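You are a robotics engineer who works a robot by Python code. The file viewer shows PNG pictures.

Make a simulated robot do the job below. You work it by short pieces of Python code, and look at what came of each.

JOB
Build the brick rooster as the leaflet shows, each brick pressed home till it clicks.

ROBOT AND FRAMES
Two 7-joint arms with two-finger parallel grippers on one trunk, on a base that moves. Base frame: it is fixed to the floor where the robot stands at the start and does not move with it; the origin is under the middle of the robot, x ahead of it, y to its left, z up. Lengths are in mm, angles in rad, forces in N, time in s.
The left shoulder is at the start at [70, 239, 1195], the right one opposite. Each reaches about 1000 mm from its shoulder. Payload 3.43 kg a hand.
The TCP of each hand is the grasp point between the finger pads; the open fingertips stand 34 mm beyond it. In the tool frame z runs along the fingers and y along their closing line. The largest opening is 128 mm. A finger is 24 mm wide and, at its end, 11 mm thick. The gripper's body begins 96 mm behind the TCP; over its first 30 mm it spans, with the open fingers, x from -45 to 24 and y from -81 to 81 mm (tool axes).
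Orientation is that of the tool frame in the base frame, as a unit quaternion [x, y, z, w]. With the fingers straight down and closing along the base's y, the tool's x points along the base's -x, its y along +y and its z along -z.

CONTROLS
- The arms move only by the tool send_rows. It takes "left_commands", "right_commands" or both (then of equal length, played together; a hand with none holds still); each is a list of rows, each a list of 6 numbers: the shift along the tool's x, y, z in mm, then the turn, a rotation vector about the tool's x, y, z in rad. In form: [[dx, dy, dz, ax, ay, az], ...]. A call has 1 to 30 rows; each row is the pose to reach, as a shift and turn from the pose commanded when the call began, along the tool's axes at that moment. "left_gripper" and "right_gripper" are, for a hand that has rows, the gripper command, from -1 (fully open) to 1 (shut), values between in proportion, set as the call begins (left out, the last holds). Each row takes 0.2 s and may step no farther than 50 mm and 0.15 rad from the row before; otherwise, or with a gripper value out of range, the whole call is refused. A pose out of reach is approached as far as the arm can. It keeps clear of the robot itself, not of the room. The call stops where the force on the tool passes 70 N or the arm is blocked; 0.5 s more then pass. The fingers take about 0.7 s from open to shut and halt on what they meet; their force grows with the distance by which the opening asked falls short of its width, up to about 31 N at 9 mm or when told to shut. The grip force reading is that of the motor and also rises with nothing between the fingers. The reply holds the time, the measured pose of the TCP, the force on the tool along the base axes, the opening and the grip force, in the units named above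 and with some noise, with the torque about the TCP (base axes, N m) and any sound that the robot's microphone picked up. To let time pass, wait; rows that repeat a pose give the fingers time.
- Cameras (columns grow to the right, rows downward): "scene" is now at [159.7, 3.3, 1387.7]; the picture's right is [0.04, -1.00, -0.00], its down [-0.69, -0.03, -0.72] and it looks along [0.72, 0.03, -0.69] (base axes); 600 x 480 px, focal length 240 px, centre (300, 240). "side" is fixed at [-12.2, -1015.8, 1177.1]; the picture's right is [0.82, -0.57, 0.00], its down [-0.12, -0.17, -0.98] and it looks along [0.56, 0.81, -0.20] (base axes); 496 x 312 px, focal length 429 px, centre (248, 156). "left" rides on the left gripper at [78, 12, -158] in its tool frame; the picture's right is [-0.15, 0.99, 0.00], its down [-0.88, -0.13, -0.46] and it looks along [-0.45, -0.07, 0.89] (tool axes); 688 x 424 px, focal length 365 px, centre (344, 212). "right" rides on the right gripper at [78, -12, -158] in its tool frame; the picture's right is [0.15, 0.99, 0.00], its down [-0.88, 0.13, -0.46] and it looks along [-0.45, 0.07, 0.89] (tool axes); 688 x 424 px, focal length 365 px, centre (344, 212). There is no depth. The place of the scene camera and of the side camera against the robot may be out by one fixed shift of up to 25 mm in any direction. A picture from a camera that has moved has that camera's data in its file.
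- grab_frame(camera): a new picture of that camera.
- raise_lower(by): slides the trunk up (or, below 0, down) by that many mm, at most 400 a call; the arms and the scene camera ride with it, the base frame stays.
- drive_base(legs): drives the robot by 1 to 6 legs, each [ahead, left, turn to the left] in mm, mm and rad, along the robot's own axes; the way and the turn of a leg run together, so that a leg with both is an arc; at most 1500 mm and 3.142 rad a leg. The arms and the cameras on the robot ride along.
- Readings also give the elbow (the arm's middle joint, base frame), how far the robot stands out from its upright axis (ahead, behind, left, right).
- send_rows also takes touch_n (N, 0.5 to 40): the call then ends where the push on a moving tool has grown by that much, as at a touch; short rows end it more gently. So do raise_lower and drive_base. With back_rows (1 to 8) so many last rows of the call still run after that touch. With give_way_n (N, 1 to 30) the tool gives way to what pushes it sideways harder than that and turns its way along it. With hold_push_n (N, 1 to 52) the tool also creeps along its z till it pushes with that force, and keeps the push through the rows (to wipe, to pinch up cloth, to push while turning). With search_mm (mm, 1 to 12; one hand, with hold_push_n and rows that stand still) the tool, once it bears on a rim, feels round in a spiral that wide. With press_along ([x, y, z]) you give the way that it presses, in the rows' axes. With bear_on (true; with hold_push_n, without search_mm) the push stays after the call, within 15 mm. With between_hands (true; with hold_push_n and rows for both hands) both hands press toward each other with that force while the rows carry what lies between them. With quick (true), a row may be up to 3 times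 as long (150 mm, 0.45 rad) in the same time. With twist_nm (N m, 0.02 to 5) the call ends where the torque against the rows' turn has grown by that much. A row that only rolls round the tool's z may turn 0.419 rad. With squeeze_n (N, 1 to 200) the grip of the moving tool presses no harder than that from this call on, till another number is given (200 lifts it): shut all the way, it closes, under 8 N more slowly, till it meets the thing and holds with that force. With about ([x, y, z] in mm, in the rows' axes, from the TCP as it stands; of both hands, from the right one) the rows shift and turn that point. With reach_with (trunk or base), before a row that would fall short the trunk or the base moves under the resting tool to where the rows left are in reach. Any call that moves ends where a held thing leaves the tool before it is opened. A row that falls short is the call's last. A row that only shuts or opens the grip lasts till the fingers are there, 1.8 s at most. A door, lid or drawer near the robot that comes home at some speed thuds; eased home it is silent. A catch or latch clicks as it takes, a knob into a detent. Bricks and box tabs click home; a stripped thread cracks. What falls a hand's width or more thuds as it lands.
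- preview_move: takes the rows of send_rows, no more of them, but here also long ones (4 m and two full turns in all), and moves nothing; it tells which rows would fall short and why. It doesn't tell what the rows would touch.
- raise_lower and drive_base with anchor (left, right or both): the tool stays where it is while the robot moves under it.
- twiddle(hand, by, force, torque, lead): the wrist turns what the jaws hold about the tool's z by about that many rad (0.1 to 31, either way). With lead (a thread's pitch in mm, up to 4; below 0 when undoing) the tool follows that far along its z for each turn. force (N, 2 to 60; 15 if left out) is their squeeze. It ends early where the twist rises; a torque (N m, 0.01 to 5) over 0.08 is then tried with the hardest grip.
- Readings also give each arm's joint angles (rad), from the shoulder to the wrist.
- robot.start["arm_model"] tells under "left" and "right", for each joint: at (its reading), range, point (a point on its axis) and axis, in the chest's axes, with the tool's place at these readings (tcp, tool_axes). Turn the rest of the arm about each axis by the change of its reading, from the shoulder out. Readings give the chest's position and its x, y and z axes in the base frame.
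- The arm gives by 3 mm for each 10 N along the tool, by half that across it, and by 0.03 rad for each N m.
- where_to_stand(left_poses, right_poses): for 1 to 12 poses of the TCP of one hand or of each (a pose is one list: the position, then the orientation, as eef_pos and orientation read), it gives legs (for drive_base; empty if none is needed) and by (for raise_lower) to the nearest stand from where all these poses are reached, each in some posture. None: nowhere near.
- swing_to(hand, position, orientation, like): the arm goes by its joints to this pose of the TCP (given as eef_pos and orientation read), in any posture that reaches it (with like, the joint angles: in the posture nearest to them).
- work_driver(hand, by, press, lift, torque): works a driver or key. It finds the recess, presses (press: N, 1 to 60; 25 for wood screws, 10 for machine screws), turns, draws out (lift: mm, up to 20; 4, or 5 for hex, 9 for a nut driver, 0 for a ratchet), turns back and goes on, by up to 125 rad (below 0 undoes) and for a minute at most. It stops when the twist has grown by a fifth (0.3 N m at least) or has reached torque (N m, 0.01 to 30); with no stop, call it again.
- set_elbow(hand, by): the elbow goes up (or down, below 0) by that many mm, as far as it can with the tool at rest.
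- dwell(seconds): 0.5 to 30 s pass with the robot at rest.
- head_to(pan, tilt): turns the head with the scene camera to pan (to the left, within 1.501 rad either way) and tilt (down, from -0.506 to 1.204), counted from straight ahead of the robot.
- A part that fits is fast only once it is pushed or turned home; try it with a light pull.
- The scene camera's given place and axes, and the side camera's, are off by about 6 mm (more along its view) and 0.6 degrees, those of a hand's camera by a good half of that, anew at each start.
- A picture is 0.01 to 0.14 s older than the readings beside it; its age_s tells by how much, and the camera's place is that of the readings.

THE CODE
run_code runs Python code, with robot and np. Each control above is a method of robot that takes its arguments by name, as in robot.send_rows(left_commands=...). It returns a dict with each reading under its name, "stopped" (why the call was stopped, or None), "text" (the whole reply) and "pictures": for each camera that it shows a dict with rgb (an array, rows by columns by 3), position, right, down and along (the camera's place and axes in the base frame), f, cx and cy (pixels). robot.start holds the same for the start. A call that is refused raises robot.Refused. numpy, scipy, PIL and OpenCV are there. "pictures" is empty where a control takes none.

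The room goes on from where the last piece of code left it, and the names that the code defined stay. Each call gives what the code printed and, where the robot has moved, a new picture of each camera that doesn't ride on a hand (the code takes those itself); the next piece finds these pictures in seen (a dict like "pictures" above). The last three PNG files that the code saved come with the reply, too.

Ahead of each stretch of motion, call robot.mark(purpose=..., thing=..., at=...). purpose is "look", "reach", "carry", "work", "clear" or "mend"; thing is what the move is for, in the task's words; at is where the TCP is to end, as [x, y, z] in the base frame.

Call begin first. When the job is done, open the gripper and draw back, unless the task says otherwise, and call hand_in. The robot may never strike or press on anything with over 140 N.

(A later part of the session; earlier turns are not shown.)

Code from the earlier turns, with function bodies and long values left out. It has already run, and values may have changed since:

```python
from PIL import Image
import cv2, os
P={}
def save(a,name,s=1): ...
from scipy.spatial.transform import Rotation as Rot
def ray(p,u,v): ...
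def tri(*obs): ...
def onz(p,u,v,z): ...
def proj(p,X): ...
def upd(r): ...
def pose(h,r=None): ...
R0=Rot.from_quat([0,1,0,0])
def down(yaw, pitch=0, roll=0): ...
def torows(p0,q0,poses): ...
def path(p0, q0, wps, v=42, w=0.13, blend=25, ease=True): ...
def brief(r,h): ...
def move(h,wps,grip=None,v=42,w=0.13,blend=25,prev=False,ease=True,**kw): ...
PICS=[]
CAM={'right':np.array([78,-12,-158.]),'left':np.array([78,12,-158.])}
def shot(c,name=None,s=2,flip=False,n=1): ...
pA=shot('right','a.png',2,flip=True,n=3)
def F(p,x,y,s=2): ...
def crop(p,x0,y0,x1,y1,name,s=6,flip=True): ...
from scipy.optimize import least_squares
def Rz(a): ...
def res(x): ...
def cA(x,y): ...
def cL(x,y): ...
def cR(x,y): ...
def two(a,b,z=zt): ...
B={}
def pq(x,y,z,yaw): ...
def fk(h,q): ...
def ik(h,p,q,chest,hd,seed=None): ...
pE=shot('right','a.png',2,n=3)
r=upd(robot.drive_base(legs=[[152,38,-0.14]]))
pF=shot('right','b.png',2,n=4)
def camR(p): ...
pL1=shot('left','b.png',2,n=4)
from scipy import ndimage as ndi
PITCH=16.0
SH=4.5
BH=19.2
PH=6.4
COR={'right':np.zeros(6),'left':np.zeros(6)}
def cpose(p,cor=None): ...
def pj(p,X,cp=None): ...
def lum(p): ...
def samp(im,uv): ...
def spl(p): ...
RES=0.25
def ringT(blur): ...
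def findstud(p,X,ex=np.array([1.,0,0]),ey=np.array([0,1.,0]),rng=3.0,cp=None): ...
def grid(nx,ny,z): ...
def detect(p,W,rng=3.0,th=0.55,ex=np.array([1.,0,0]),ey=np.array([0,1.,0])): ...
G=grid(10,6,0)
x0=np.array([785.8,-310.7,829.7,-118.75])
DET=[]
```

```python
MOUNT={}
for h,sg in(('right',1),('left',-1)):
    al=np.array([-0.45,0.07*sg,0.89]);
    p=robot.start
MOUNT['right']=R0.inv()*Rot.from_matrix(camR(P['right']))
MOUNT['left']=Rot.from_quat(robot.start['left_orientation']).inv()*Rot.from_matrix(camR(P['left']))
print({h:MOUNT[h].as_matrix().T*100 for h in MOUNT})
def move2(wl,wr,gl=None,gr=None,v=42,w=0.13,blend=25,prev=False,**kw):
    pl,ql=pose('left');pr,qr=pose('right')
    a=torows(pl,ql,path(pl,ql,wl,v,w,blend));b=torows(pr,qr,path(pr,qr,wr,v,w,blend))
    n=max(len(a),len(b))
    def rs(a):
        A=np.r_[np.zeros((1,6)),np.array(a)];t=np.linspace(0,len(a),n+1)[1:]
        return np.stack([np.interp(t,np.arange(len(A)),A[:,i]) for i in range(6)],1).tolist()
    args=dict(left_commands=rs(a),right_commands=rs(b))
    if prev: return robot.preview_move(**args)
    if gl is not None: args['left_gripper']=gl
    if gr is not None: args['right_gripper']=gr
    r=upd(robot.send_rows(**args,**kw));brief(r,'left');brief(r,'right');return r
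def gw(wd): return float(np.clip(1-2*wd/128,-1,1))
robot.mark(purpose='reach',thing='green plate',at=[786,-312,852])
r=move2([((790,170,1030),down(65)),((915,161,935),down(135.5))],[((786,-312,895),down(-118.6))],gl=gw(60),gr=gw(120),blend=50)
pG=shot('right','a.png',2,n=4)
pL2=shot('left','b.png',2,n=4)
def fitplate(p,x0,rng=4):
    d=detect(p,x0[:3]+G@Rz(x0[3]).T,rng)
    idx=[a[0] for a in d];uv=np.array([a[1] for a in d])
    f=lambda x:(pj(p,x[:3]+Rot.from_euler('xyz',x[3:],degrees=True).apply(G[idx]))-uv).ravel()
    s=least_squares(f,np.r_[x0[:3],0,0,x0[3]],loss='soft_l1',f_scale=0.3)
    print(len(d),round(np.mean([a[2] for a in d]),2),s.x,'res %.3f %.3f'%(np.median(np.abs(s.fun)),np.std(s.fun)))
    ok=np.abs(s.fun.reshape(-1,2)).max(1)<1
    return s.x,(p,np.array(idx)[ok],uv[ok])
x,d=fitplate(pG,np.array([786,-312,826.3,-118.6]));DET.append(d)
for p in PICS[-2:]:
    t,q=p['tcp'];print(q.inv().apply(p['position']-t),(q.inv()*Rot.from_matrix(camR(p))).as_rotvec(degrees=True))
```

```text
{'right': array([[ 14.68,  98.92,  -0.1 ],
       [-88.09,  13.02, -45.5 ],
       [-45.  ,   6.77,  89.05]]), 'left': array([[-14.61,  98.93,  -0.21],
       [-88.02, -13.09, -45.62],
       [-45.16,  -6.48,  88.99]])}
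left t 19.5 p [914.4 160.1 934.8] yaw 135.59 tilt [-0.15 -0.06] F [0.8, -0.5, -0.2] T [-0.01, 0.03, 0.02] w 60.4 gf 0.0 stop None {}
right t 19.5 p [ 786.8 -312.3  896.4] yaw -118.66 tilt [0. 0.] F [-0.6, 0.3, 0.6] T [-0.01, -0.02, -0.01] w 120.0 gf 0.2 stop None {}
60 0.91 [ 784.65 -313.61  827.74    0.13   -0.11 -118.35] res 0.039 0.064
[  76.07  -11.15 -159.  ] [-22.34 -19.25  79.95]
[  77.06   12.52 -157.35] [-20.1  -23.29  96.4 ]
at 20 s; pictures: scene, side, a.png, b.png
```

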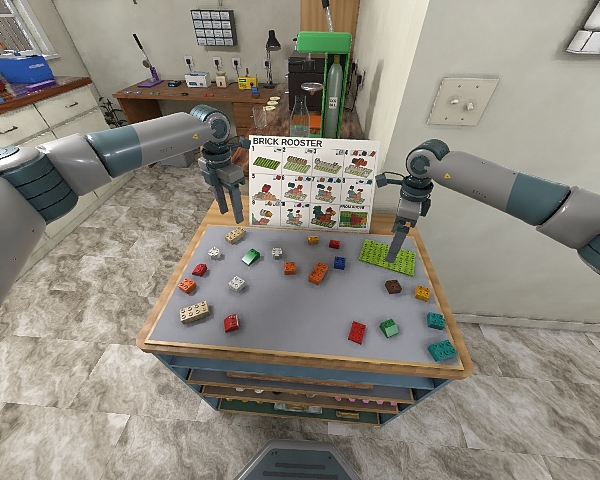

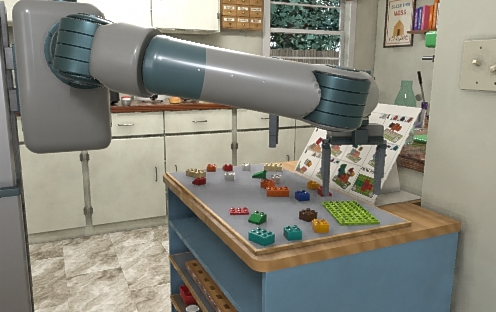

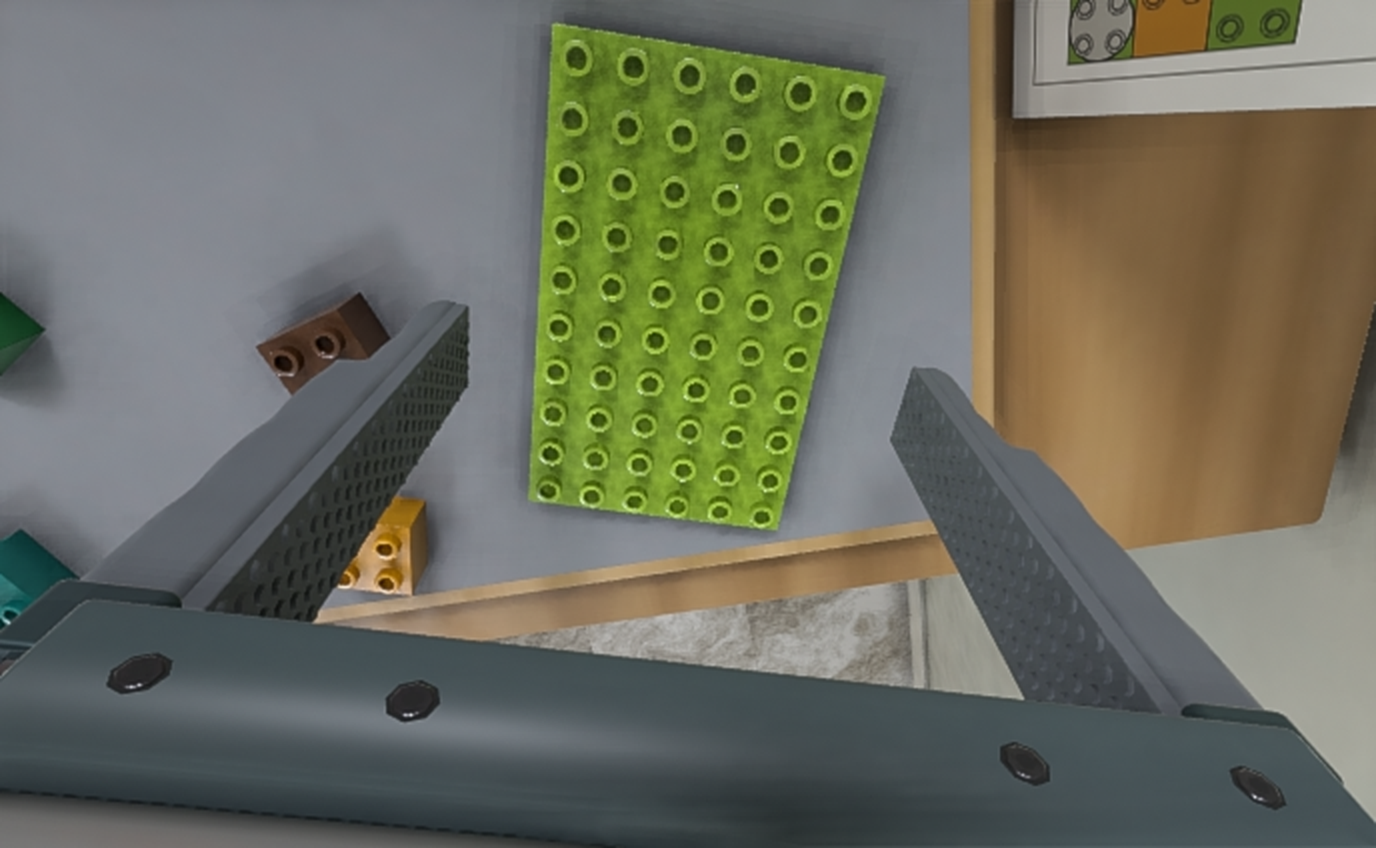

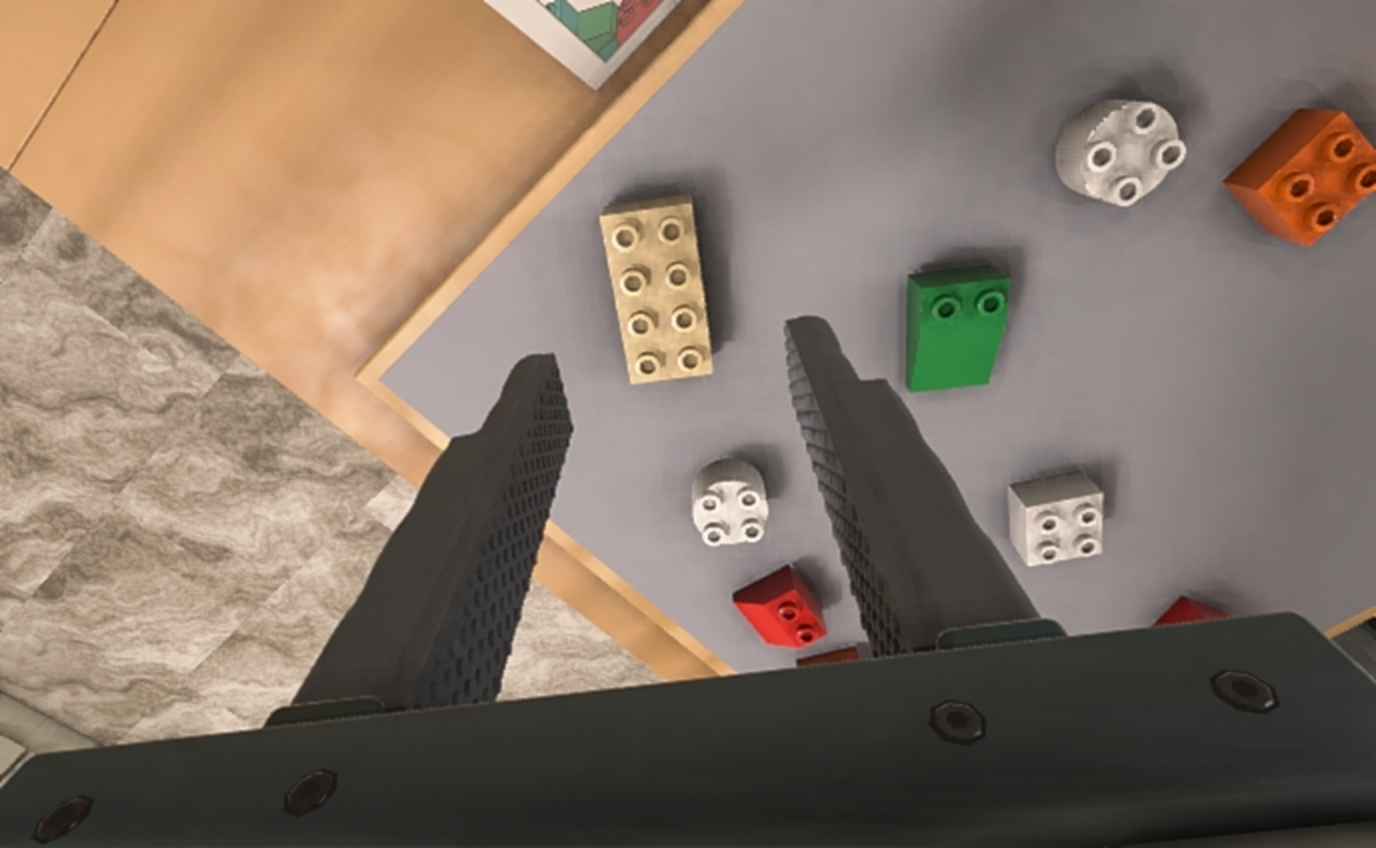

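```python
def nomR(h):
    Rm=MOUNT['right'].as_matrix()
    if h=='left':
        M=np.diag([1,-1,1]);Rm=M@Rm@np.diag([-1,1,1])
    return Rm
def pjt(h,X,cor=None):
    c=COR[h] if cor is None else cor
    Rm=nomR(h);return pj(P[h],X,(CAM[h]+Rm@c[:3],Rm@Rot.from_rotvec(c[3:6]).as_matrix()))
def overlay(p,pts,box,name,s=8,lines=[]):
    x0,y0,x1,y1=box
    im=cv2.resize(p['rgb'][y0:y1,x0:x1],None,fx=s,fy=s,interpolation=cv2.INTER_CUBIC)
    for u,v in pts: cv2.circle(im,(int((u-x0)*s),int((v-y0)*s)),2,(255,0,255),-1)
    for l in lines: cv2.polylines(im,[((np.array(l)-[x0,y0])*s).astype(np.int32)],False,(0,255,255),1)
    if name: Image.fromarray(im).save(name)
    return im
for h,p,wd,nm in(('right',pG,120,'a.png'),('left',pL1,128,'b.png')):
    X=np.array([[x,sy*(wd/2+t),z] for x in(12,-12) for sy in(-1,1) for t in(0,11) for z in (34,0,-30)])
    uv=pjt(h,X)
    a=overlay(p,uv,(170,135,260,255),None);b=overlay(p,uv,(430,135,520,255),None)
    Image.fromarray(np.concatenate([a,b],1)).save(nm)
```

```text
at 20 s; pictures: a.png, b.png
```

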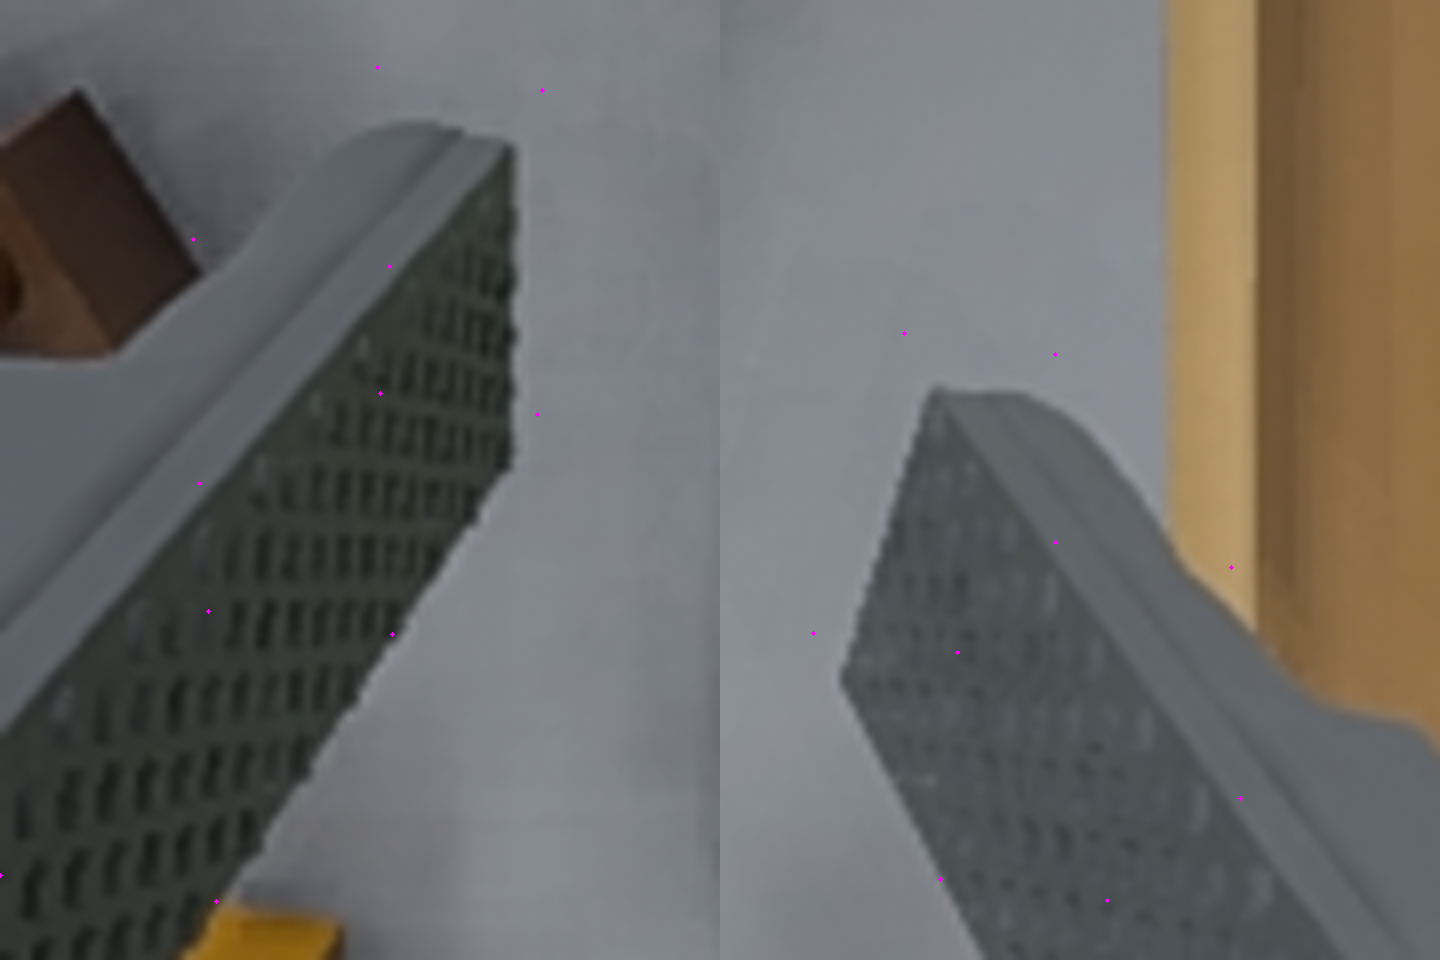

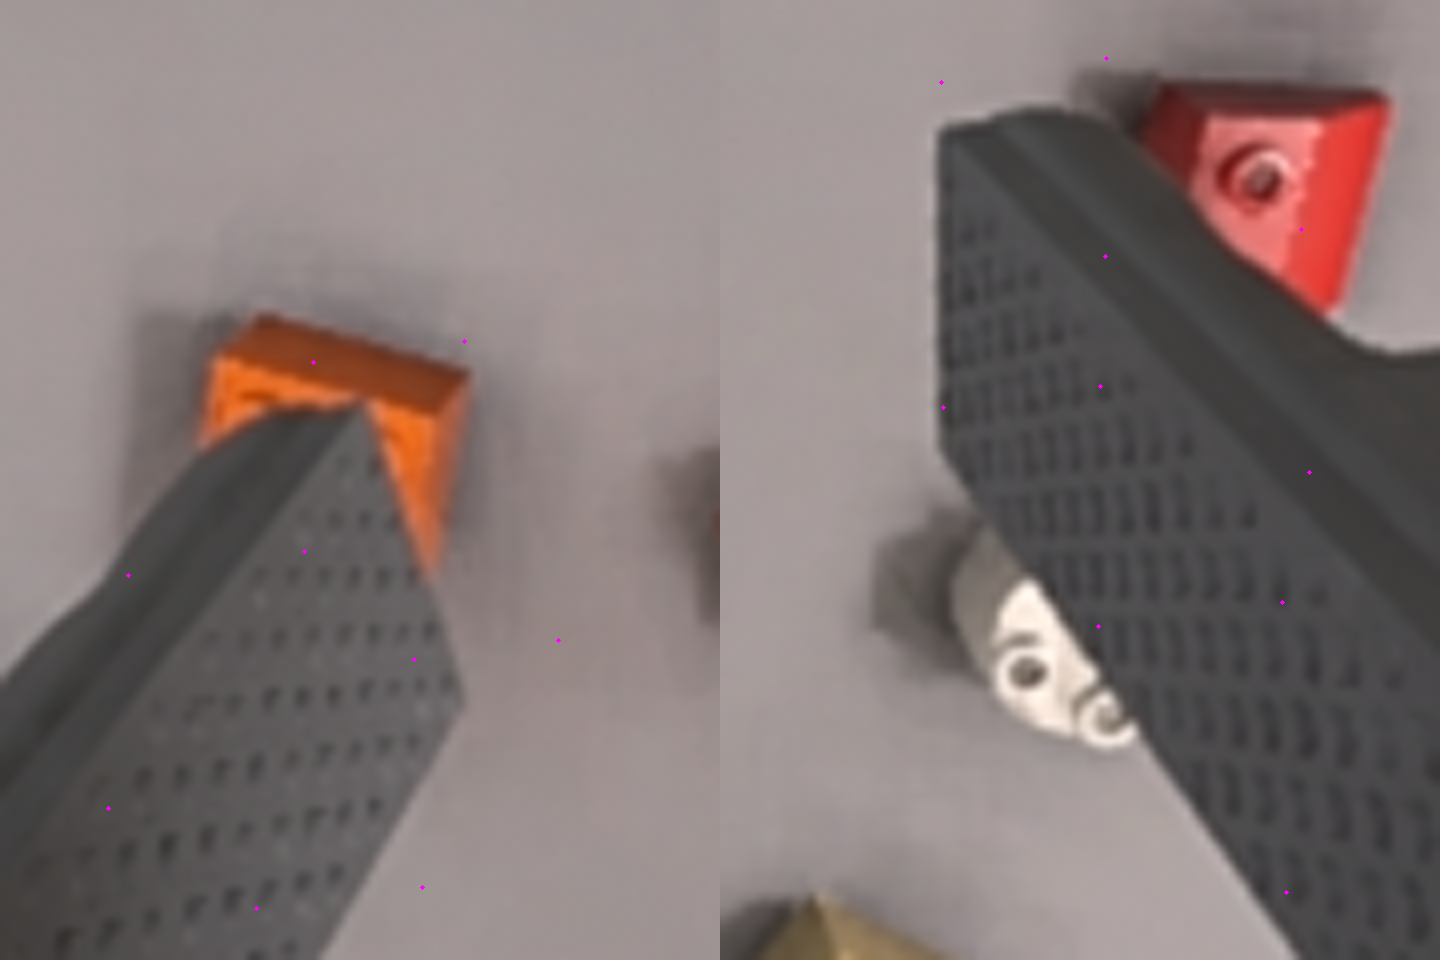

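```python
def campose_tcp(p):
    h=p['cam'];Rt=camR(p)@nomR(h).T
    return np.array(p['position'])-Rt@CAM[h],Rot.from_matrix(Rt)
def touch(h,dist,step=1.5,n=4,**kw):
    k=int(np.ceil(dist/step));rows=[[0,0,dist*(i+1)/k,0,0,0] for i in range(k)]
    r=upd(robot.send_rows(**{h+'_commands':rows},touch_n=n,**kw));brief(r,h);return r
r=move('right',[((785.5,-313,860),down(-118.5))])
pH=shot('right',None,n=3);x,d=fitplate(pH,np.array([785,-313,827.3,-118.5]));DET.append(d)
r=touch('right',20,1.5,3)
print(r['text'])
pI=shot('right','a.png',n=4);x,d=fitplate(pI,np.array([785,-313,827.3,-118.5]));DET.append(d)
print(campose_tcp(pI)[0])
```

```text
right t 20.5 p [ 785.  -311.5  859.3] yaw -118.66 tilt [-0.06  0.1 ] F [0.2, -0.7, 0.4] T [0.03, 0.02, -0.02] w 120.0 gf 0.2 stop None {}
60 0.89 [ 785.01 -312.78  826.37   -0.14   -0.14 -118.61] res 0.040 0.068
right t 23.7 p [ 784.1 -313.3  843.8] yaw -118.66 tilt [0. 0.] F [0.4, 1.3, 1.6] T [0.01, -0.03, -0.02] w 119.9 gf 0.1 stop stopped in row 13 (right hand): the force on the tool changed by as much as was asked; the commanded pose now lies on the row's line, as far along as the tool got {}
clock: 23.7
left_eef_pos: [914.6, 160.1, 934.9]
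left_orientation: [0.926, -0.378, -0.002, 0.001]
left_ft_force: [-0.1, -0.6, -0.7]
left_wrist_torque: [0.01, -0.03, 0.04]
left_grip_width: 60.4
left_gripper_force: 0.1
left_joint angles: [1.503, 0.546, -1.506, 1.264, -1.634, 1.58, 0.08]
left_elbow: [663.2, 395.2, 1170.8]
right_eef_pos: [784.1, -313.3, 843.8]
right_orientation: [0.86, 0.51, 0.0, 0.0]
right_ft_force: [0.4, 1.3, 1.6]
right_wrist_torque: [0.01, -0.03, -0.02]
right_grip_width: 119.9
right_gripper_force: 0.1
right_joint angles: [1.281, 0.66, -1.401, 1.506, -1.801, 1.541, -0.379]
right_elbow: [501.3, -501.7, 1098.5]
right joints allow a turn about the tool's z of: [3.665, -2.618]
trunk travel left (down, up): [-677.0, 263.0]
robot x, y, heading: [152.6, 26.6, -0.144]
stands out: [811.0, 299.0, 510.0, 556.0]
chest position: [162.2, 26.5, 1196.4]
chest axes: [[0.9902, -0.1396, -0.0049], [0.1396, 0.9902, 0.0001], [0.0048, -0.0008, 1.0]]
head pan, tilt: [0.04, 0.764]
stopped in row 13 (right hand): the force on the tool changed by as much as was asked; the commanded pose now lies on the row's line, as far along as the tool got
60 0.89 [ 784.8  -312.81  826.     -0.14   -0.2  -118.63] res 0.047 0.069
[ 784.35 -314.2   844.83]
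at 24 s; pictures: scene, side, a.png
```

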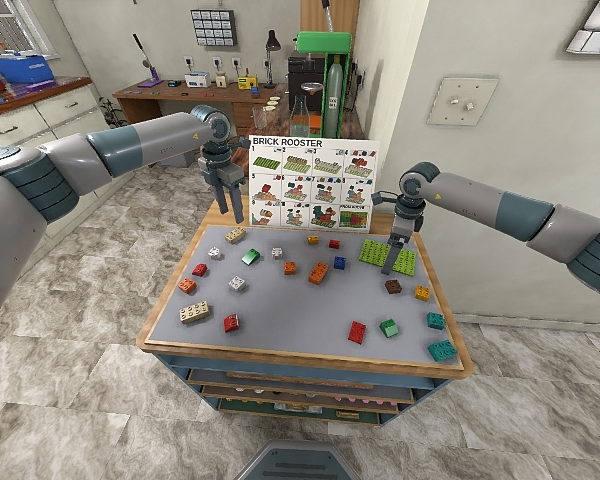

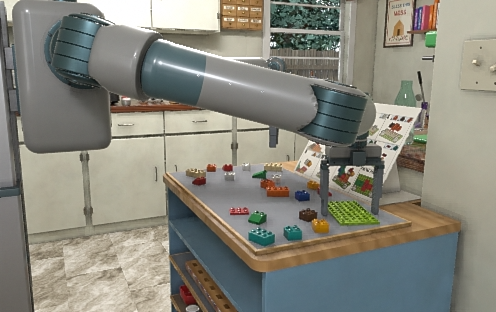

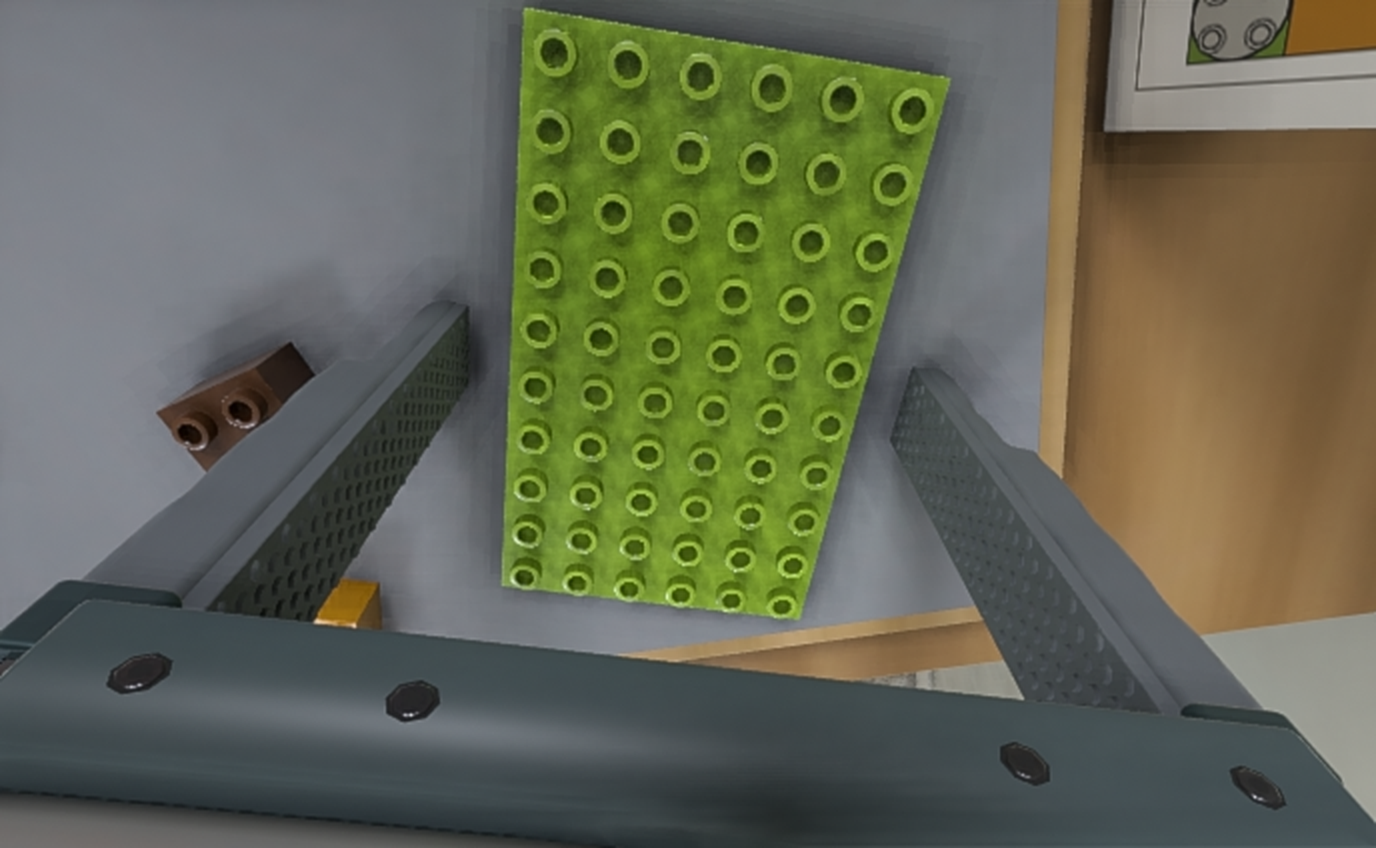

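```python
ZT=844.3; TABLE=815.3; TIP=29.0
def rel(h,rows,grip=None,**kw):
    a={h+'_commands':[list(map(float,x)) for x in rows]}
    if grip is not None: a[h+'_gripper']=grip
    r=upd(robot.send_rows(**a,**kw));brief(r,h);return r
r=rel('right',[[0,0,-0.8,0,0,0]]*4,grip=gw(84))
robot.mark(purpose='carry',thing='green plate',at=[625,-10,845])
r=rel('right',[[0,0,-6,0,0,0],[0,0,-22,0,0,0],[0,0,-45,0,0,0]])
pJ=shot('right','a.png',n=3)
t,q=pose('right')
x,d=fitplate(pJ,np.array([785,-313,826.2+45,-118.5]))
```

```text
right t 24.8 p [ 784.2 -313.6  843.9] yaw -118.66 tilt [0. 0.] F [0.3, -0.5, 0.2] T [-0.01, 0.08, 0.01] w 94.4 gf 30.9 stop None {}
right t 26.0 p [ 784.3 -314.6  889.1] yaw -118.66 tilt [-0.06  0.1 ] F [-0.2, 0.5, -1.2] T [0.02, -0.01, 0.02] w 94.4 gf 30.9 stop None {}
60 0.89 [ 787.4  -313.54  872.44   -0.12   -0.29 -118.54] res 0.044 0.088
at 26 s; pictures: scene, side, a.png
```

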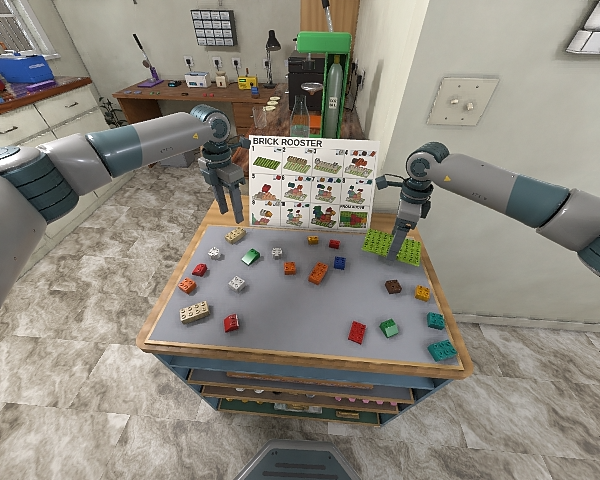

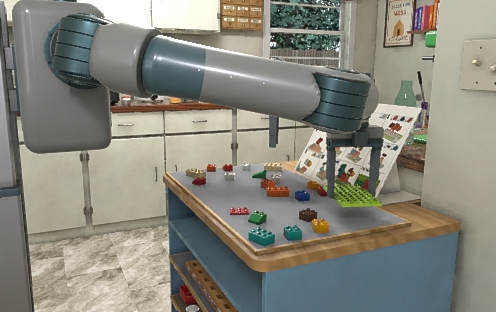

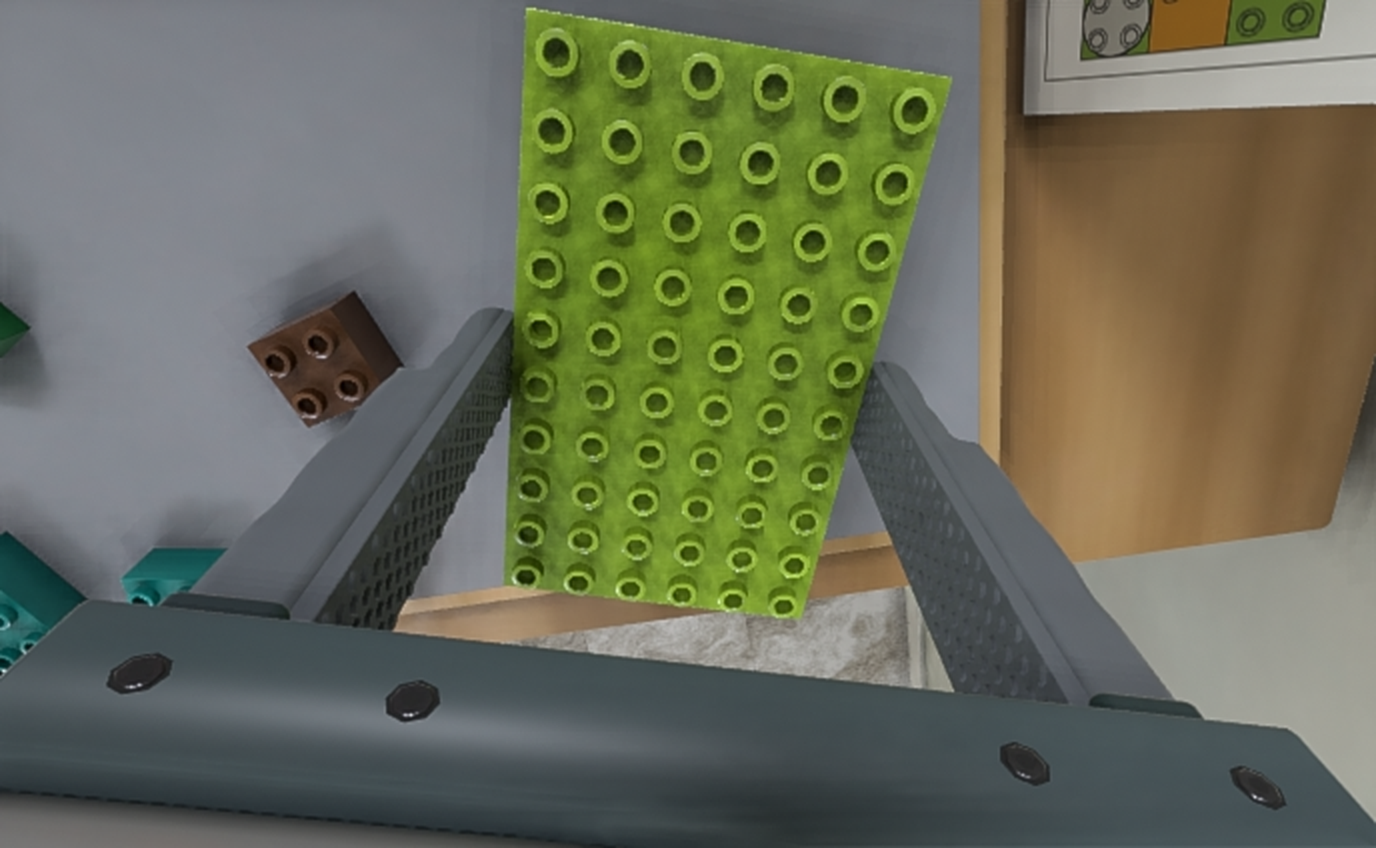

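```python
def toolpic(p):
    h=p['cam'];Rm=nomR(h);q=dict(p);q.update(position=CAM[h],right=Rm[:,0],down=Rm[:,1],along=Rm[:,2]);return q
tp=toolpic(pJ)
Rt=np.diag([-1,1,-1.])
d=detect(tp,np.array([0,0,18.])+G@Rt.T,4);idx=[a[0] for a in d];uv=np.array([a[1] for a in d])
s=least_squares(lambda x:(pj(tp,x[:3]+Rot.from_rotvec(x[3:],degrees=True).apply(G[idx]@Rt.T))-uv).ravel(),[0,0,18,0,0,0]);print(len(d),s.x,s.fun.std())
PLATE_IN_TOOL=s.x
r=move('right',[((700,-160,897),down(-109)),((625,-10,890),down(-100.5)),((625,-10,850),down(-100.5))],v=34,blend=18)
r=touch('right',12,1.5,3)
```

```text
60 [ 1.62  0.18 18.97  0.05 -0.17 -0.1 ] 0.08858664082925465
right t 29.6 p [624.3  -9.3 850.7] yaw -100.55 tilt [-0.26 -0.22] F [0.0, -0.3, -0.9] T [0.01, 0.01, 0.03] w 94.4 gf 31.5 stop None {}
right t 31.5 p [623.7  -9.9 844.1] yaw -100.39 tilt [0. 0.] F [0.5, 0.1, -0.7] T [0.06, -0.01, 0.03] w 94.4 gf 31.1 stop stopped in row 7 (right hand): the force on the tool changed by as much as was asked; the commanded pose now lies on the row's line, as far along as the tool got {}
at 31 s; pictures: scene, side
```

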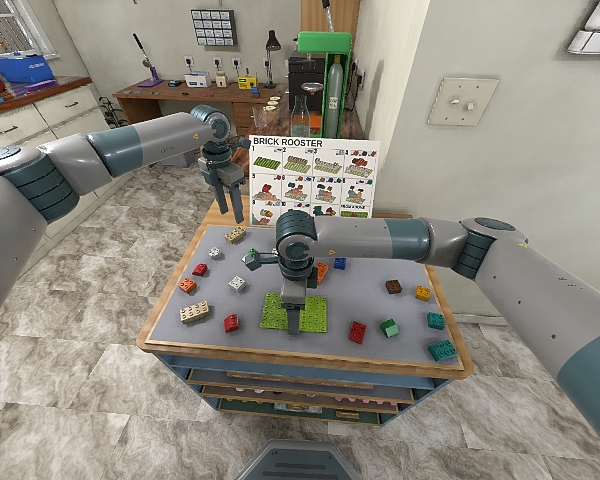

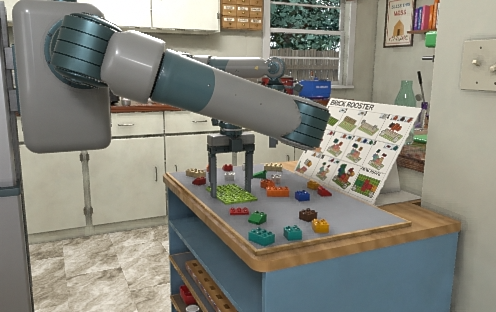

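```python
# finger tip corners (px)
oR=[((12,-60),(170+513/8,135+146/8)),((-12,-60),(170+513/8,135+466/8)),((12,60),(430+(936-720)/8,135+386/8)),((-12,60),(430+(840-720)/8,135+680/8))]
oL=[((12,-64),(170+364/8,135+401/8)),((-12,-64),(170+466/8,135+700/8)),((12,64),(430+(938-720)/8,135+130/8)),((-12,64),(430+(941-720)/8,135+450/8))]
def fr(x,h,o): return np.concatenate([pjt(h,np.array([a*x[3]+x[0],b+x[1],x[2]]),np.zeros(6))-uv for (a,b),uv in o])
for h,o in(('right',oR),('left',oL)):
    s=least_squares(fr,[0,0,29,1],args=(h,o));print(h,s.x,s.fun)
def studs(kind):
    if kind in('2x2','round'): return grid(2,2,BH+SH)
    if kind=='2x4': return grid(4,2,BH+SH)
    if kind=='2x3': return grid(3,2,BH+SH)
    if kind=='p23': return grid(3,2,PH+SH)
    if kind=='sl': return grid(1,2,BH+SH)+[-8,0,0]
    if kind=='sl3': return grid(1,2,BH+SH)+[-16,0,0]
KIND=dict(tanA='2x4',tanB='2x4',or24='2x4',rndA='round',rndB='round',orA='2x2',orB='2x2',blue='2x2',white='2x2',teal='2x2',yel='2x2',brown='2x2',teal23='2x3',rpl='p23',ysl='sl',rsA='sl',rsB='sl',rsC='sl',gsl='sl',glong='sl3')
def fitbrick(p,k,freez=False,rng=6,x0=None,th=0.45,verbose=True):
    S_=studs(KIND[k]);x=np.array(B[k] if x0 is None else x0,float)
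    for it in range(2):
        W=S_@Rz(x[2]).T+[x[0],x[1],TABLE];d=detect(p,W,rng if it==0 else 2.0,th)
        if len(d)<2: print(k,'only',len(d));return None
        idx=[a[0] for a in d];uv=np.array([a[1] for a in d])
        f=lambda y:np.r_[(pj(p,S_[idx]@Rz(y[2]).T+[y[0],y[1],TABLE+y[3]])-uv).ravel(),y[3]*(0.001 if freez else 10)]
        s=least_squares(f,np.r_[x[:3],0],loss='soft_l1',f_scale=0.3);x=s.x
    if verbose: print(k,len(d),'ncc %.2f'%np.mean([a[2] for a in d]),x,'res %.2f'%np.abs(s.fun).max())
    return x
for p in(pA,pL1,pL2):
    for k in('tanB','rndA','orA','glong','white','tanA'): fitbrick(p,k,freez=(k[:3]=='tan'))
    print()
```

```text
right [-0.61  0.23 26.3   0.96] [ 0.32 -0.57 -0.18 -0.57 -0.32  0.52  0.17  0.67]
left [ 1.37 -3.28 22.59  0.95] [ 0.17 -0.04 -0.23 -0.38  0.06 -0.01 -0.01  0.42]
tanB 8 ncc 0.91 [918.94 163.21 -44.91   1.38] res 0.16
rndA 4 ncc 0.92 [824.05  30.18 -96.17  -0.  ] res 0.13
orA 4 ncc 0.88 [763.53  -4.49 -90.26   0.  ] res 0.06
glong 2 ncc 0.80 [819.16 110.74 133.29   0.  ] res 0.03
white only 0
tanA only 0

tanB 8 ncc 0.90 [917.61 159.82 -45.27   1.  ] res 0.19
rndA 4 ncc 0.89 [823.03  25.1  -96.34  -0.  ] res 0.24
orA 4 ncc 0.90 [762.32  -9.94 -89.99   0.  ] res 0.18
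glong 2 ncc 0.85 [817.46 105.89 134.48   0.  ] res 0.02
white 4 ncc 0.89 [ 719.49  138.71 -129.72    0.  ] res 0.13
tanA 8 ncc 0.85 [643.87 235.64 -71.09   1.67] res 0.10

tanB only 1
rndA 4 ncc 0.91 [824.08  33.29 -96.14  -0.  ] res 0.19
orA 3 ncc 0.92 [763.94  -1.29 -90.03  -0.  ] res 0.14
glong only 0
white 2 ncc 0.58 [ 717.14  131.6  -129.91   -0.  ] res 0.09
tanA only 0
at 31 s; pictures: none, as the robot has not moved
```

```python
P['left']['cam']='left';P['right']['cam']='right'
COR['left']=np.r_[nomR('left').T@np.array([-2,3.5,3.7]),0,0,0]
B['rndB']=np.array([*onz(pL2,730/2,517/2,TABLE+23.7)[:2],135.+0])
B['rndB'][:2]+= [-1,-1]
pics=[P['left'],P['right'],pA,pE,pF,pL1,pL2,pG,pH,pI]
OBS=[]
for n,p in enumerate(pics):
    for k in KIND:
        x=fitbrick(p,k,rng=7,verbose=False,th=0.7) if 5<pj(p,[*B[k][:2],TABLE+20])[0]<683 and 5<pj(p,[*B[k][:2],TABLE+20])[1]<330 else None
        if x is None: continue
        S_=studs(KIND[k]);d=detect(p,S_@Rz(x[2]).T+[x[0],x[1],TABLE],1.5,0.75)
        if len(d)>=2: OBS.append((n,k,S_[[a[0] for a in d]],np.array([a[1] for a in d])))
GP=grid(10,6,PH+SH)
B['plate0']=np.array([785,-312.8,-118.6])
for n,p in enumerate(pics):
    d=detect(p,GP@Rz(-118.6).T+[785,-312.8,TABLE],6,0.78)
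    if len(d)>5: OBS.append((n,'plate0',GP[[a[0] for a in d]],np.array([a[1] for a in d])))
names=sorted({o[1] for o in OBS});print(names,len(OBS))
dI=detect(toolpic(pJ),np.array([1.6,0,19.])+G@Rt.T,3);iI=[a[0] for a in dI];uI=np.array([a[1] for a in dI])
def unpack(x):
    c={'right':x[:6],'left':x[6:12]};return c,x[12:20],x[20:20+6*len(pics)].reshape(-1,6),x[20+6*len(pics):].reshape(-1,3)
def ba(x):
    c,g,dp,bp=unpack(x);out=[]
    cps=[]
    for n,p in enumerate(pics):
        o,Rm=cpose(p,c[p['cam']]);cps.append((o+dp[n,:3],Rot.from_rotvec(dp[n,3:]).as_matrix()@Rm))
    for n,k,S_,uv in OBS:
        b=bp[names.index(k)];W=S_@Rz(b[2]).T+[b[0],b[1],g[0]+(0 if k in('plate0','rpl') else g[5])]
        out.append((pj(pics[n],W,cps[n])-uv).ravel()/0.15)
    for h,o in(('right',oR),('left',oL)):
        out.append(np.concatenate([pjt(h,np.array([a*g[2],b,g[1]]),c[h])-uv for (a,b),uv in o])/0.6)
        out.append(c[h]/np.array([2.5,2.5,2.5,.005,.005,.005]))
    out.append((pjt('right',np.array([g[3],0,g[4]])+Rot.from_rotvec([g[6],g[7],0]).apply(G[iI]@Rt.T),c['right'])-uI).ravel()/0.3)
    out.append(g[6:8]/0.003)
    out.append((dp/np.array([.7,.7,.7,.002,.002,.002])).ravel())
    return np.concatenate(out)
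x=np.r_[COR['right'],COR['left'],TABLE,27,1,1.6,19,0,0,0,np.zeros(6*len(pics)),np.concatenate([B[k] for k in names])]
s=least_squares(ba,x,loss='soft_l1',x_scale='jac');c,g,dp,bp=unpack(s.x)
print('rms',s.fun.std());
for h in c: print(h,nomR(h)@c[h][:3],np.degrees(c[h][3:]))
print('table,tipz,wscale,plx,plz,dh',g);print(np.c_[dp[:,:3],np.degrees(dp[:,3:])])
for k,b in zip(names,bp): print(k,b,b-B[k],sum(o[1]==k for o in OBS))
```

```text
blue only 1
rsC only 0
gsl only 1
teal only 0
or24 only 0
rndB only 1
blue only 0
rsA only 1
rsB only 1
white only 0
rsB only 0
rsC only 0
teal only 0
yel only 1
yel only 0
['blue', 'brown', 'glong', 'gsl', 'or24', 'orA', 'orB', 'plate0', 'rndA', 'rndB', 'rpl', 'rsA', 'rsB', 'rsC', 'tanA', 'tanB', 'teal', 'teal23', 'white', 'yel', 'ysl'] 55
rms 0.8588489714964398
right [ 0.38 -0.26 -0.25] [0.15 0.03 0.13]
left [-0.66  1.43  2.81] [0.01 0.47 0.19]
table,tipz,wscale,plx,plz,dh [815.44  26.39   0.96   2.46  18.92  -0.27  -0.    -0.  ]
[[-0.91  0.44  0.39 -0.    0.09  0.02]
 [-1.85 -0.69 -0.06 -0.08  0.07 -0.04]
 [ 0.63 -0.78 -0.76  0.    0.06  0.09]
 [ 0.41  0.94  1.18  0.06  0.   -0.03]
 [-0.98 -0.49 -0.03  0.01 -0.   -0.02]
 [-0.88 -0.88 -0.24 -0.03 -0.02 -0.01]
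 [ 0.87 -1.28  0.3  -0.17 -0.04 -0.07]
 [ 1.58  1.08 -1.39  0.08  0.18 -0.25]
 [ 0.1   0.84 -0.08 -0.03 -0.05  0.01]
 [ 0.23  0.77  0.35  0.02 -0.08  0.03]]
blue [ 768.62 -154.75 -107.53] [ 0.15 -0.26 -2.22] 1
brown [ 671.68 -283.36  -87.06] [ 0.59 -0.46 -5.46] 4
glong [817.06 109.82 133.95] [0.66 2.58 0.48] 3
gsl [ 558.55 -229.58 -163.83] [-0.68 -0.12 -2.1 ] 3
or24 [736.86 -85.45 -34.01] [-0.52  0.23 -0.12] 2
orA [761.92  -5.09 -90.2 ] [0.23 1.38 0.14] 4
orB [ 727.49  275.9  -126.27] [ 1.6   6.66 -1.21] 1
plate0 [ 785.56 -311.17 -118.7 ] [ 0.56  1.63 -0.1 ] 8
rndA [822.33  29.58 -96.2 ] [ 0.4   1.21 -0.87] 3
rndB [839.66 220.29 134.79] [-0.98 -3.62 -0.21] 1
rpl [ 558.92 -151.38  -29.63] [0.61 5.94 1.81] 3
rsA [ 853.5  -157.46  -20.97] [ 0.21 -0.51 -2.25] 1
rsB [781.49 255.57  71.07] [ 2.79  6.03 -2.08] 1
rsC [607.71 148.1  102.92] [ 0.62  4.95 -1.18] 2
tanA [644.74 239.18 -71.15] [ 0.81  6.43 -0.67] 2
tanB [918.   163.47 -45.12] [ 1.34  2.45 -0.6 ] 3
teal [ 565.44 -349.34 -111.04] [ 0.19 -1.39 -7.42] 2
teal23 [ 496.8  -328.54  -81.51] [-2.1  -1.47  0.07] 3
white [ 719.66  142.25 -129.58] [ 0.71  5.69 -0.91] 2
yel [ 644.17 -353.42 -118.83] [ 1.25 -1.48  5.35] 4
ysl [878.15 -89.65  -0.35] [0.58 0.42 1.01] 2
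at 31 s; pictures: none, as the robot has not moved
```

```python
COR['right']=c['right'].copy();COR['left']=c['left'].copy()
for k,b in zip(names,bp): B[k]=b.copy()
TABLE=815.35
robot.mark(purpose='clear',thing='green plate',at=[770,-270,940])
r=rel('right',[[0,0,-0.3,0,0,0]]*2,grip=gw(112))
robot.mark(purpose='reach',thing='tan 2x4 brick',at=[918,163.5,852])
b=B['tanB']
r=move2([((b[0],b[1],885),down(b[2]+180)),((b[0],b[1],852),down(b[2]+180))],[((624,-10,905),down(-100.5)),((770,-270,950),down(-98))],gl=gw(54),blend=20)
p=shot('left','a.png',n=3)
fitbrick(p,'tanB',freez=True)
tp=toolpic(p)
print(campose_tcp(p)[0])
```

```text
right t 32.5 p [625.8  -8.5 844.7] yaw -100.39 tilt [-0.07  0.09] F [0.6, -0.3, 0.8] T [-0.01, 0.04, -0.02] w 111.6 gf 0.0 stop None {}
left t 35.8 p [916.4 164.2 852.2] yaw 135.23 tilt [ 0.17 -0.19] F [0.5, -0.4, -0.2] T [-0.02, 0.0, 0.02] w 54.0 gf 0.2 stop None {}
right t 35.8 p [ 768.2 -269.6  951.9] yaw -98.03 tilt [ 0.29 -0.51] F [-0.2, -0.7, -0.6] T [0.02, 0.03, -0.02] w 111.6 gf 0.0 stop None {}
tanB 8 ncc 0.84 [917.32 165.19 -45.29   1.08] res 0.25
[915.8  163.93 853.41]
at 36 s; pictures: scene, side, a.png
```

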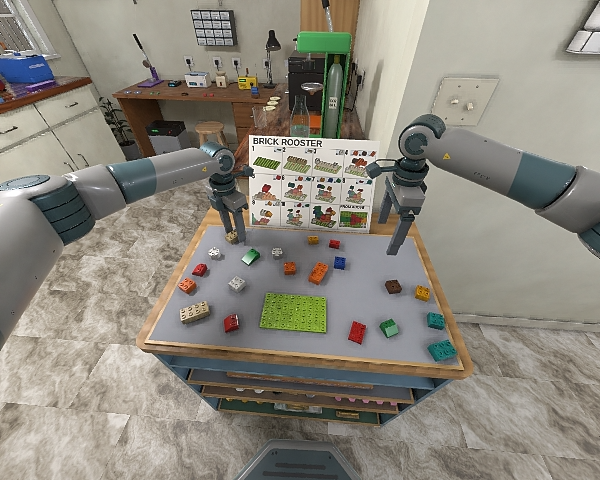

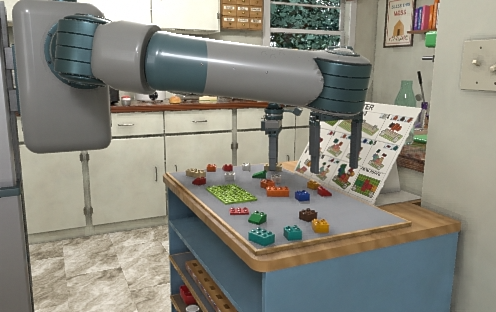

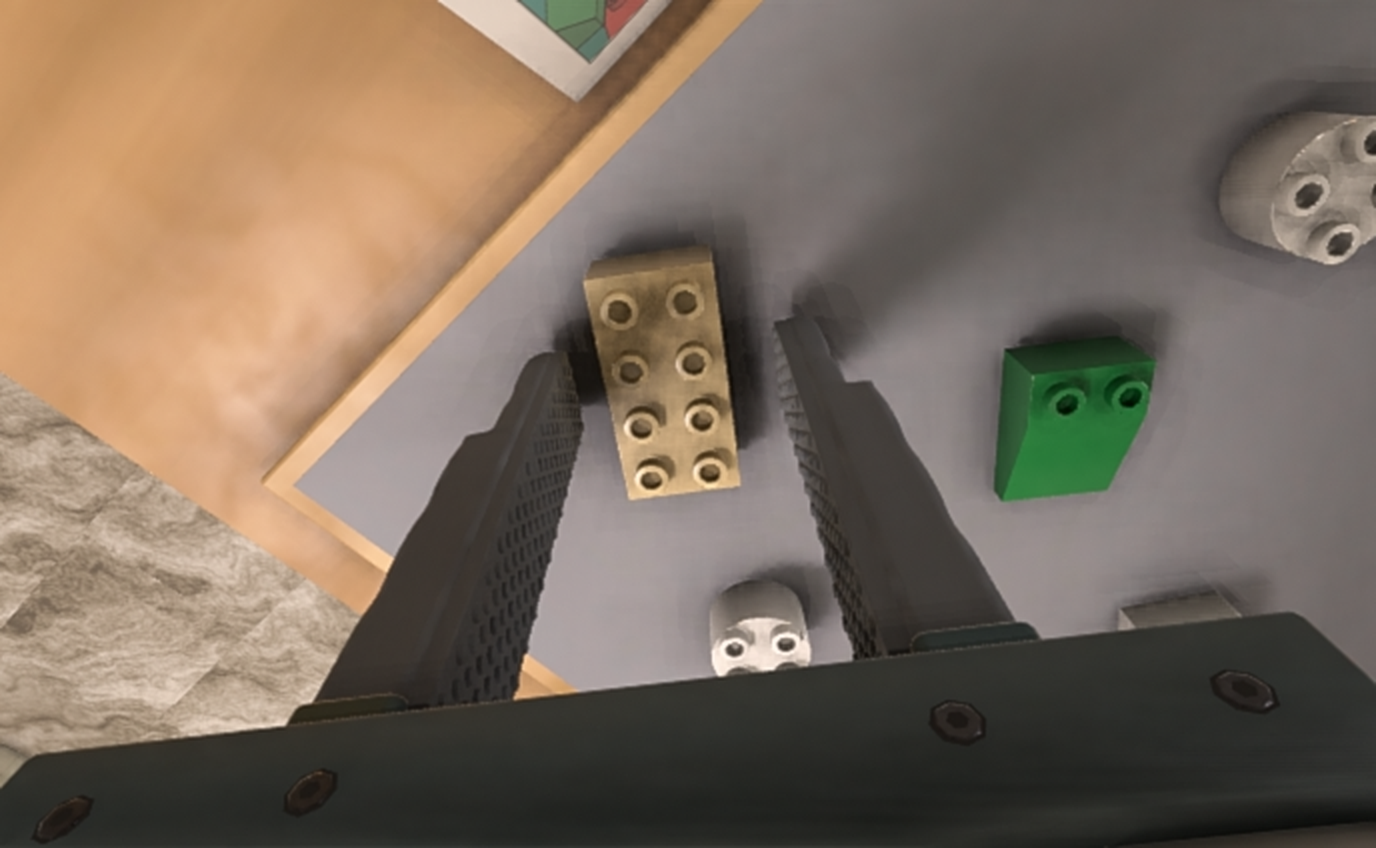

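```python
def handpic(p):
    h=p['cam'];Rm=Rt@nomR(h);spl(p);q=dict(p);q.update(position=Rt@CAM[h],right=Rm[:,0],down=Rm[:,1],along=Rm[:,2]);return q
def T6(x,S_): return Rot.from_euler('xyz',x[3:6],degrees=True).apply(S_)+x[:3]
def fit6(p,S_,x0,sig,rng=5,th=0.6,mask=None,name='',spx=0.15):
    x0=np.array(x0,float);x=x0.copy();sig=np.array(sig,float);cp=cpose(p)
    ids=np.arange(len(S_)) if mask is None else np.nonzero(mask)[0]
    for it in range(2):
        d=detect(p,T6(x,S_[ids]),rng if it==0 else 1.5,th)
        if len(d)<2: print(name,'only',len(d));return None,None
        idx=ids[[a[0] for a in d]];uv=np.array([a[1] for a in d])
        if it==0 and len(d)>4:
            e=uv-pj(p,T6(x,S_[idx]),cp);ok=np.linalg.norm(e-np.median(e,0),axis=1)<4
            if ok.sum()>=3: idx=idx[ok];uv=uv[ok]
        f=lambda y:np.r_[(pj(p,T6(y,S_[idx]),cp)-uv).ravel()/spx,(y-x0)/sig]
        s=least_squares(f,x,loss='soft_l1',f_scale=1.5);x=s.x
    e=s.fun[:-6]*spx
    sd=np.sqrt(np.diag(np.linalg.pinv(s.jac.T@s.jac)))
    print(name,'n',len(idx),'ncc %.2f'%np.mean([a[2] for a in d]),x,'sd',sd[[0,1,2,5]],'res rms %.2f max %.2f'%(e.std(),np.abs(e).max()))
    return x,(idx,uv)
def best(h,p=None):
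    t,q=pose(h)
    if p is not None:
        t2,q2=campose_tcp(p);t=(t+t2)/2;q=q*Rot.from_rotvec((q.inv()*q2).as_rotvec()/2)
    return t,q
def yawof(q): y=q.apply([0,1,0]);return np.degrees(np.arctan2(-y[0],y[1]))
hp=handpic(p)
x,_=fit6(hp,studs('2x4'),[0,0,-36.5,0,0,0],[5,5,2,1,1,3],name='before')
r=rel('left',[[0,0,0,0,0,0]]*2,grip=1)
robot.mark(purpose='carry',thing='tan 2x4 brick',at=[619,-42,858])
r=rel('left',[[0,0,-8,0,0,0],[0,0,-28,0,0,0],[0,0,-45,0,0,0]])
p=shot('left','a.png',n=3);hp=handpic(p)
x,_=fit6(hp,studs('2x4'),[0,0,-36.5,0,0,0],[5,5,2,1,1,3],name='held')
print(r['text'])
```

```text
before n 8 ncc 0.84 [  0.22  -2.23 -37.38  -0.45  -0.5   -0.54] sd [0.4  0.23 0.54 0.1 ] res rms 0.13 max 0.23
left t 36.6 p [916.8 164.2 852.1] yaw 135.23 tilt [ 0.06 -0.15] F [0.3, -0.7, 0.1] T [-0.02, 0.0, 0.01] w 30.5 gf 31.5 stop None {}
left t 37.7 p [917.1 162.5 898.6] yaw 135.23 tilt [ 0.06 -0.15] F [0.2, -0.2, 0.2] T [0.01, -0.03, 0.01] w 30.5 gf 31.3 stop None {}
held n 7 ncc 0.80 [  0.07  -0.03 -37.25   0.26  -1.15  -0.26] sd [0.54 0.26 0.73 0.12] res rms 0.30 max 0.70
clock: 37.7
left_eef_pos: [917.1, 162.5, 898.6]
left_orientation: [0.925, -0.381, 0.001, 0.001]
left_ft_force: [0.2, -0.2, 0.2]
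left_wrist_torque: [0.01, -0.03, 0.01]
left_grip_width: 30.5
left_gripper_force: 31.3
left_joint angles: [1.452, 0.541, -1.513, 1.241, -1.665, 1.529, 0.056]
left_elbow: [666.1, 391.3, 1153.9]
right_eef_pos: [767.9, -270.4, 950.7]
right_orientation: [0.755, 0.656, -0.001, 0.005]
right_ft_force: [-0.3, -0.3, -0.5]
right_wrist_torque: [0.03, -0.01, 0.0]
right_grip_width: 111.6
right_gripper_force: 0.1
right_joint angles: [1.419, 0.635, -1.351, 1.646, -1.696, 1.709, -0.585]
right_elbow: [514.8, -495.2, 1146.5]
left joints allow a turn about the tool's z of: [2.967, -2.967]
trunk travel left (down, up): [-677.0, 263.0]
robot x, y, heading: [152.6, 26.5, -0.144]
stands out: [813.0, 299.0, 508.0, 548.0]
chest position: [161.6, 26.2, 1195.9]
chest axes: [[0.9902, -0.1396, -0.0049], [0.1396, 0.9902, 0.0001], [0.0048, -0.0008, 1.0]]
head pan, tilt: [0.04, 0.764]
at 38 s; pictures: scene, side, a.png
```

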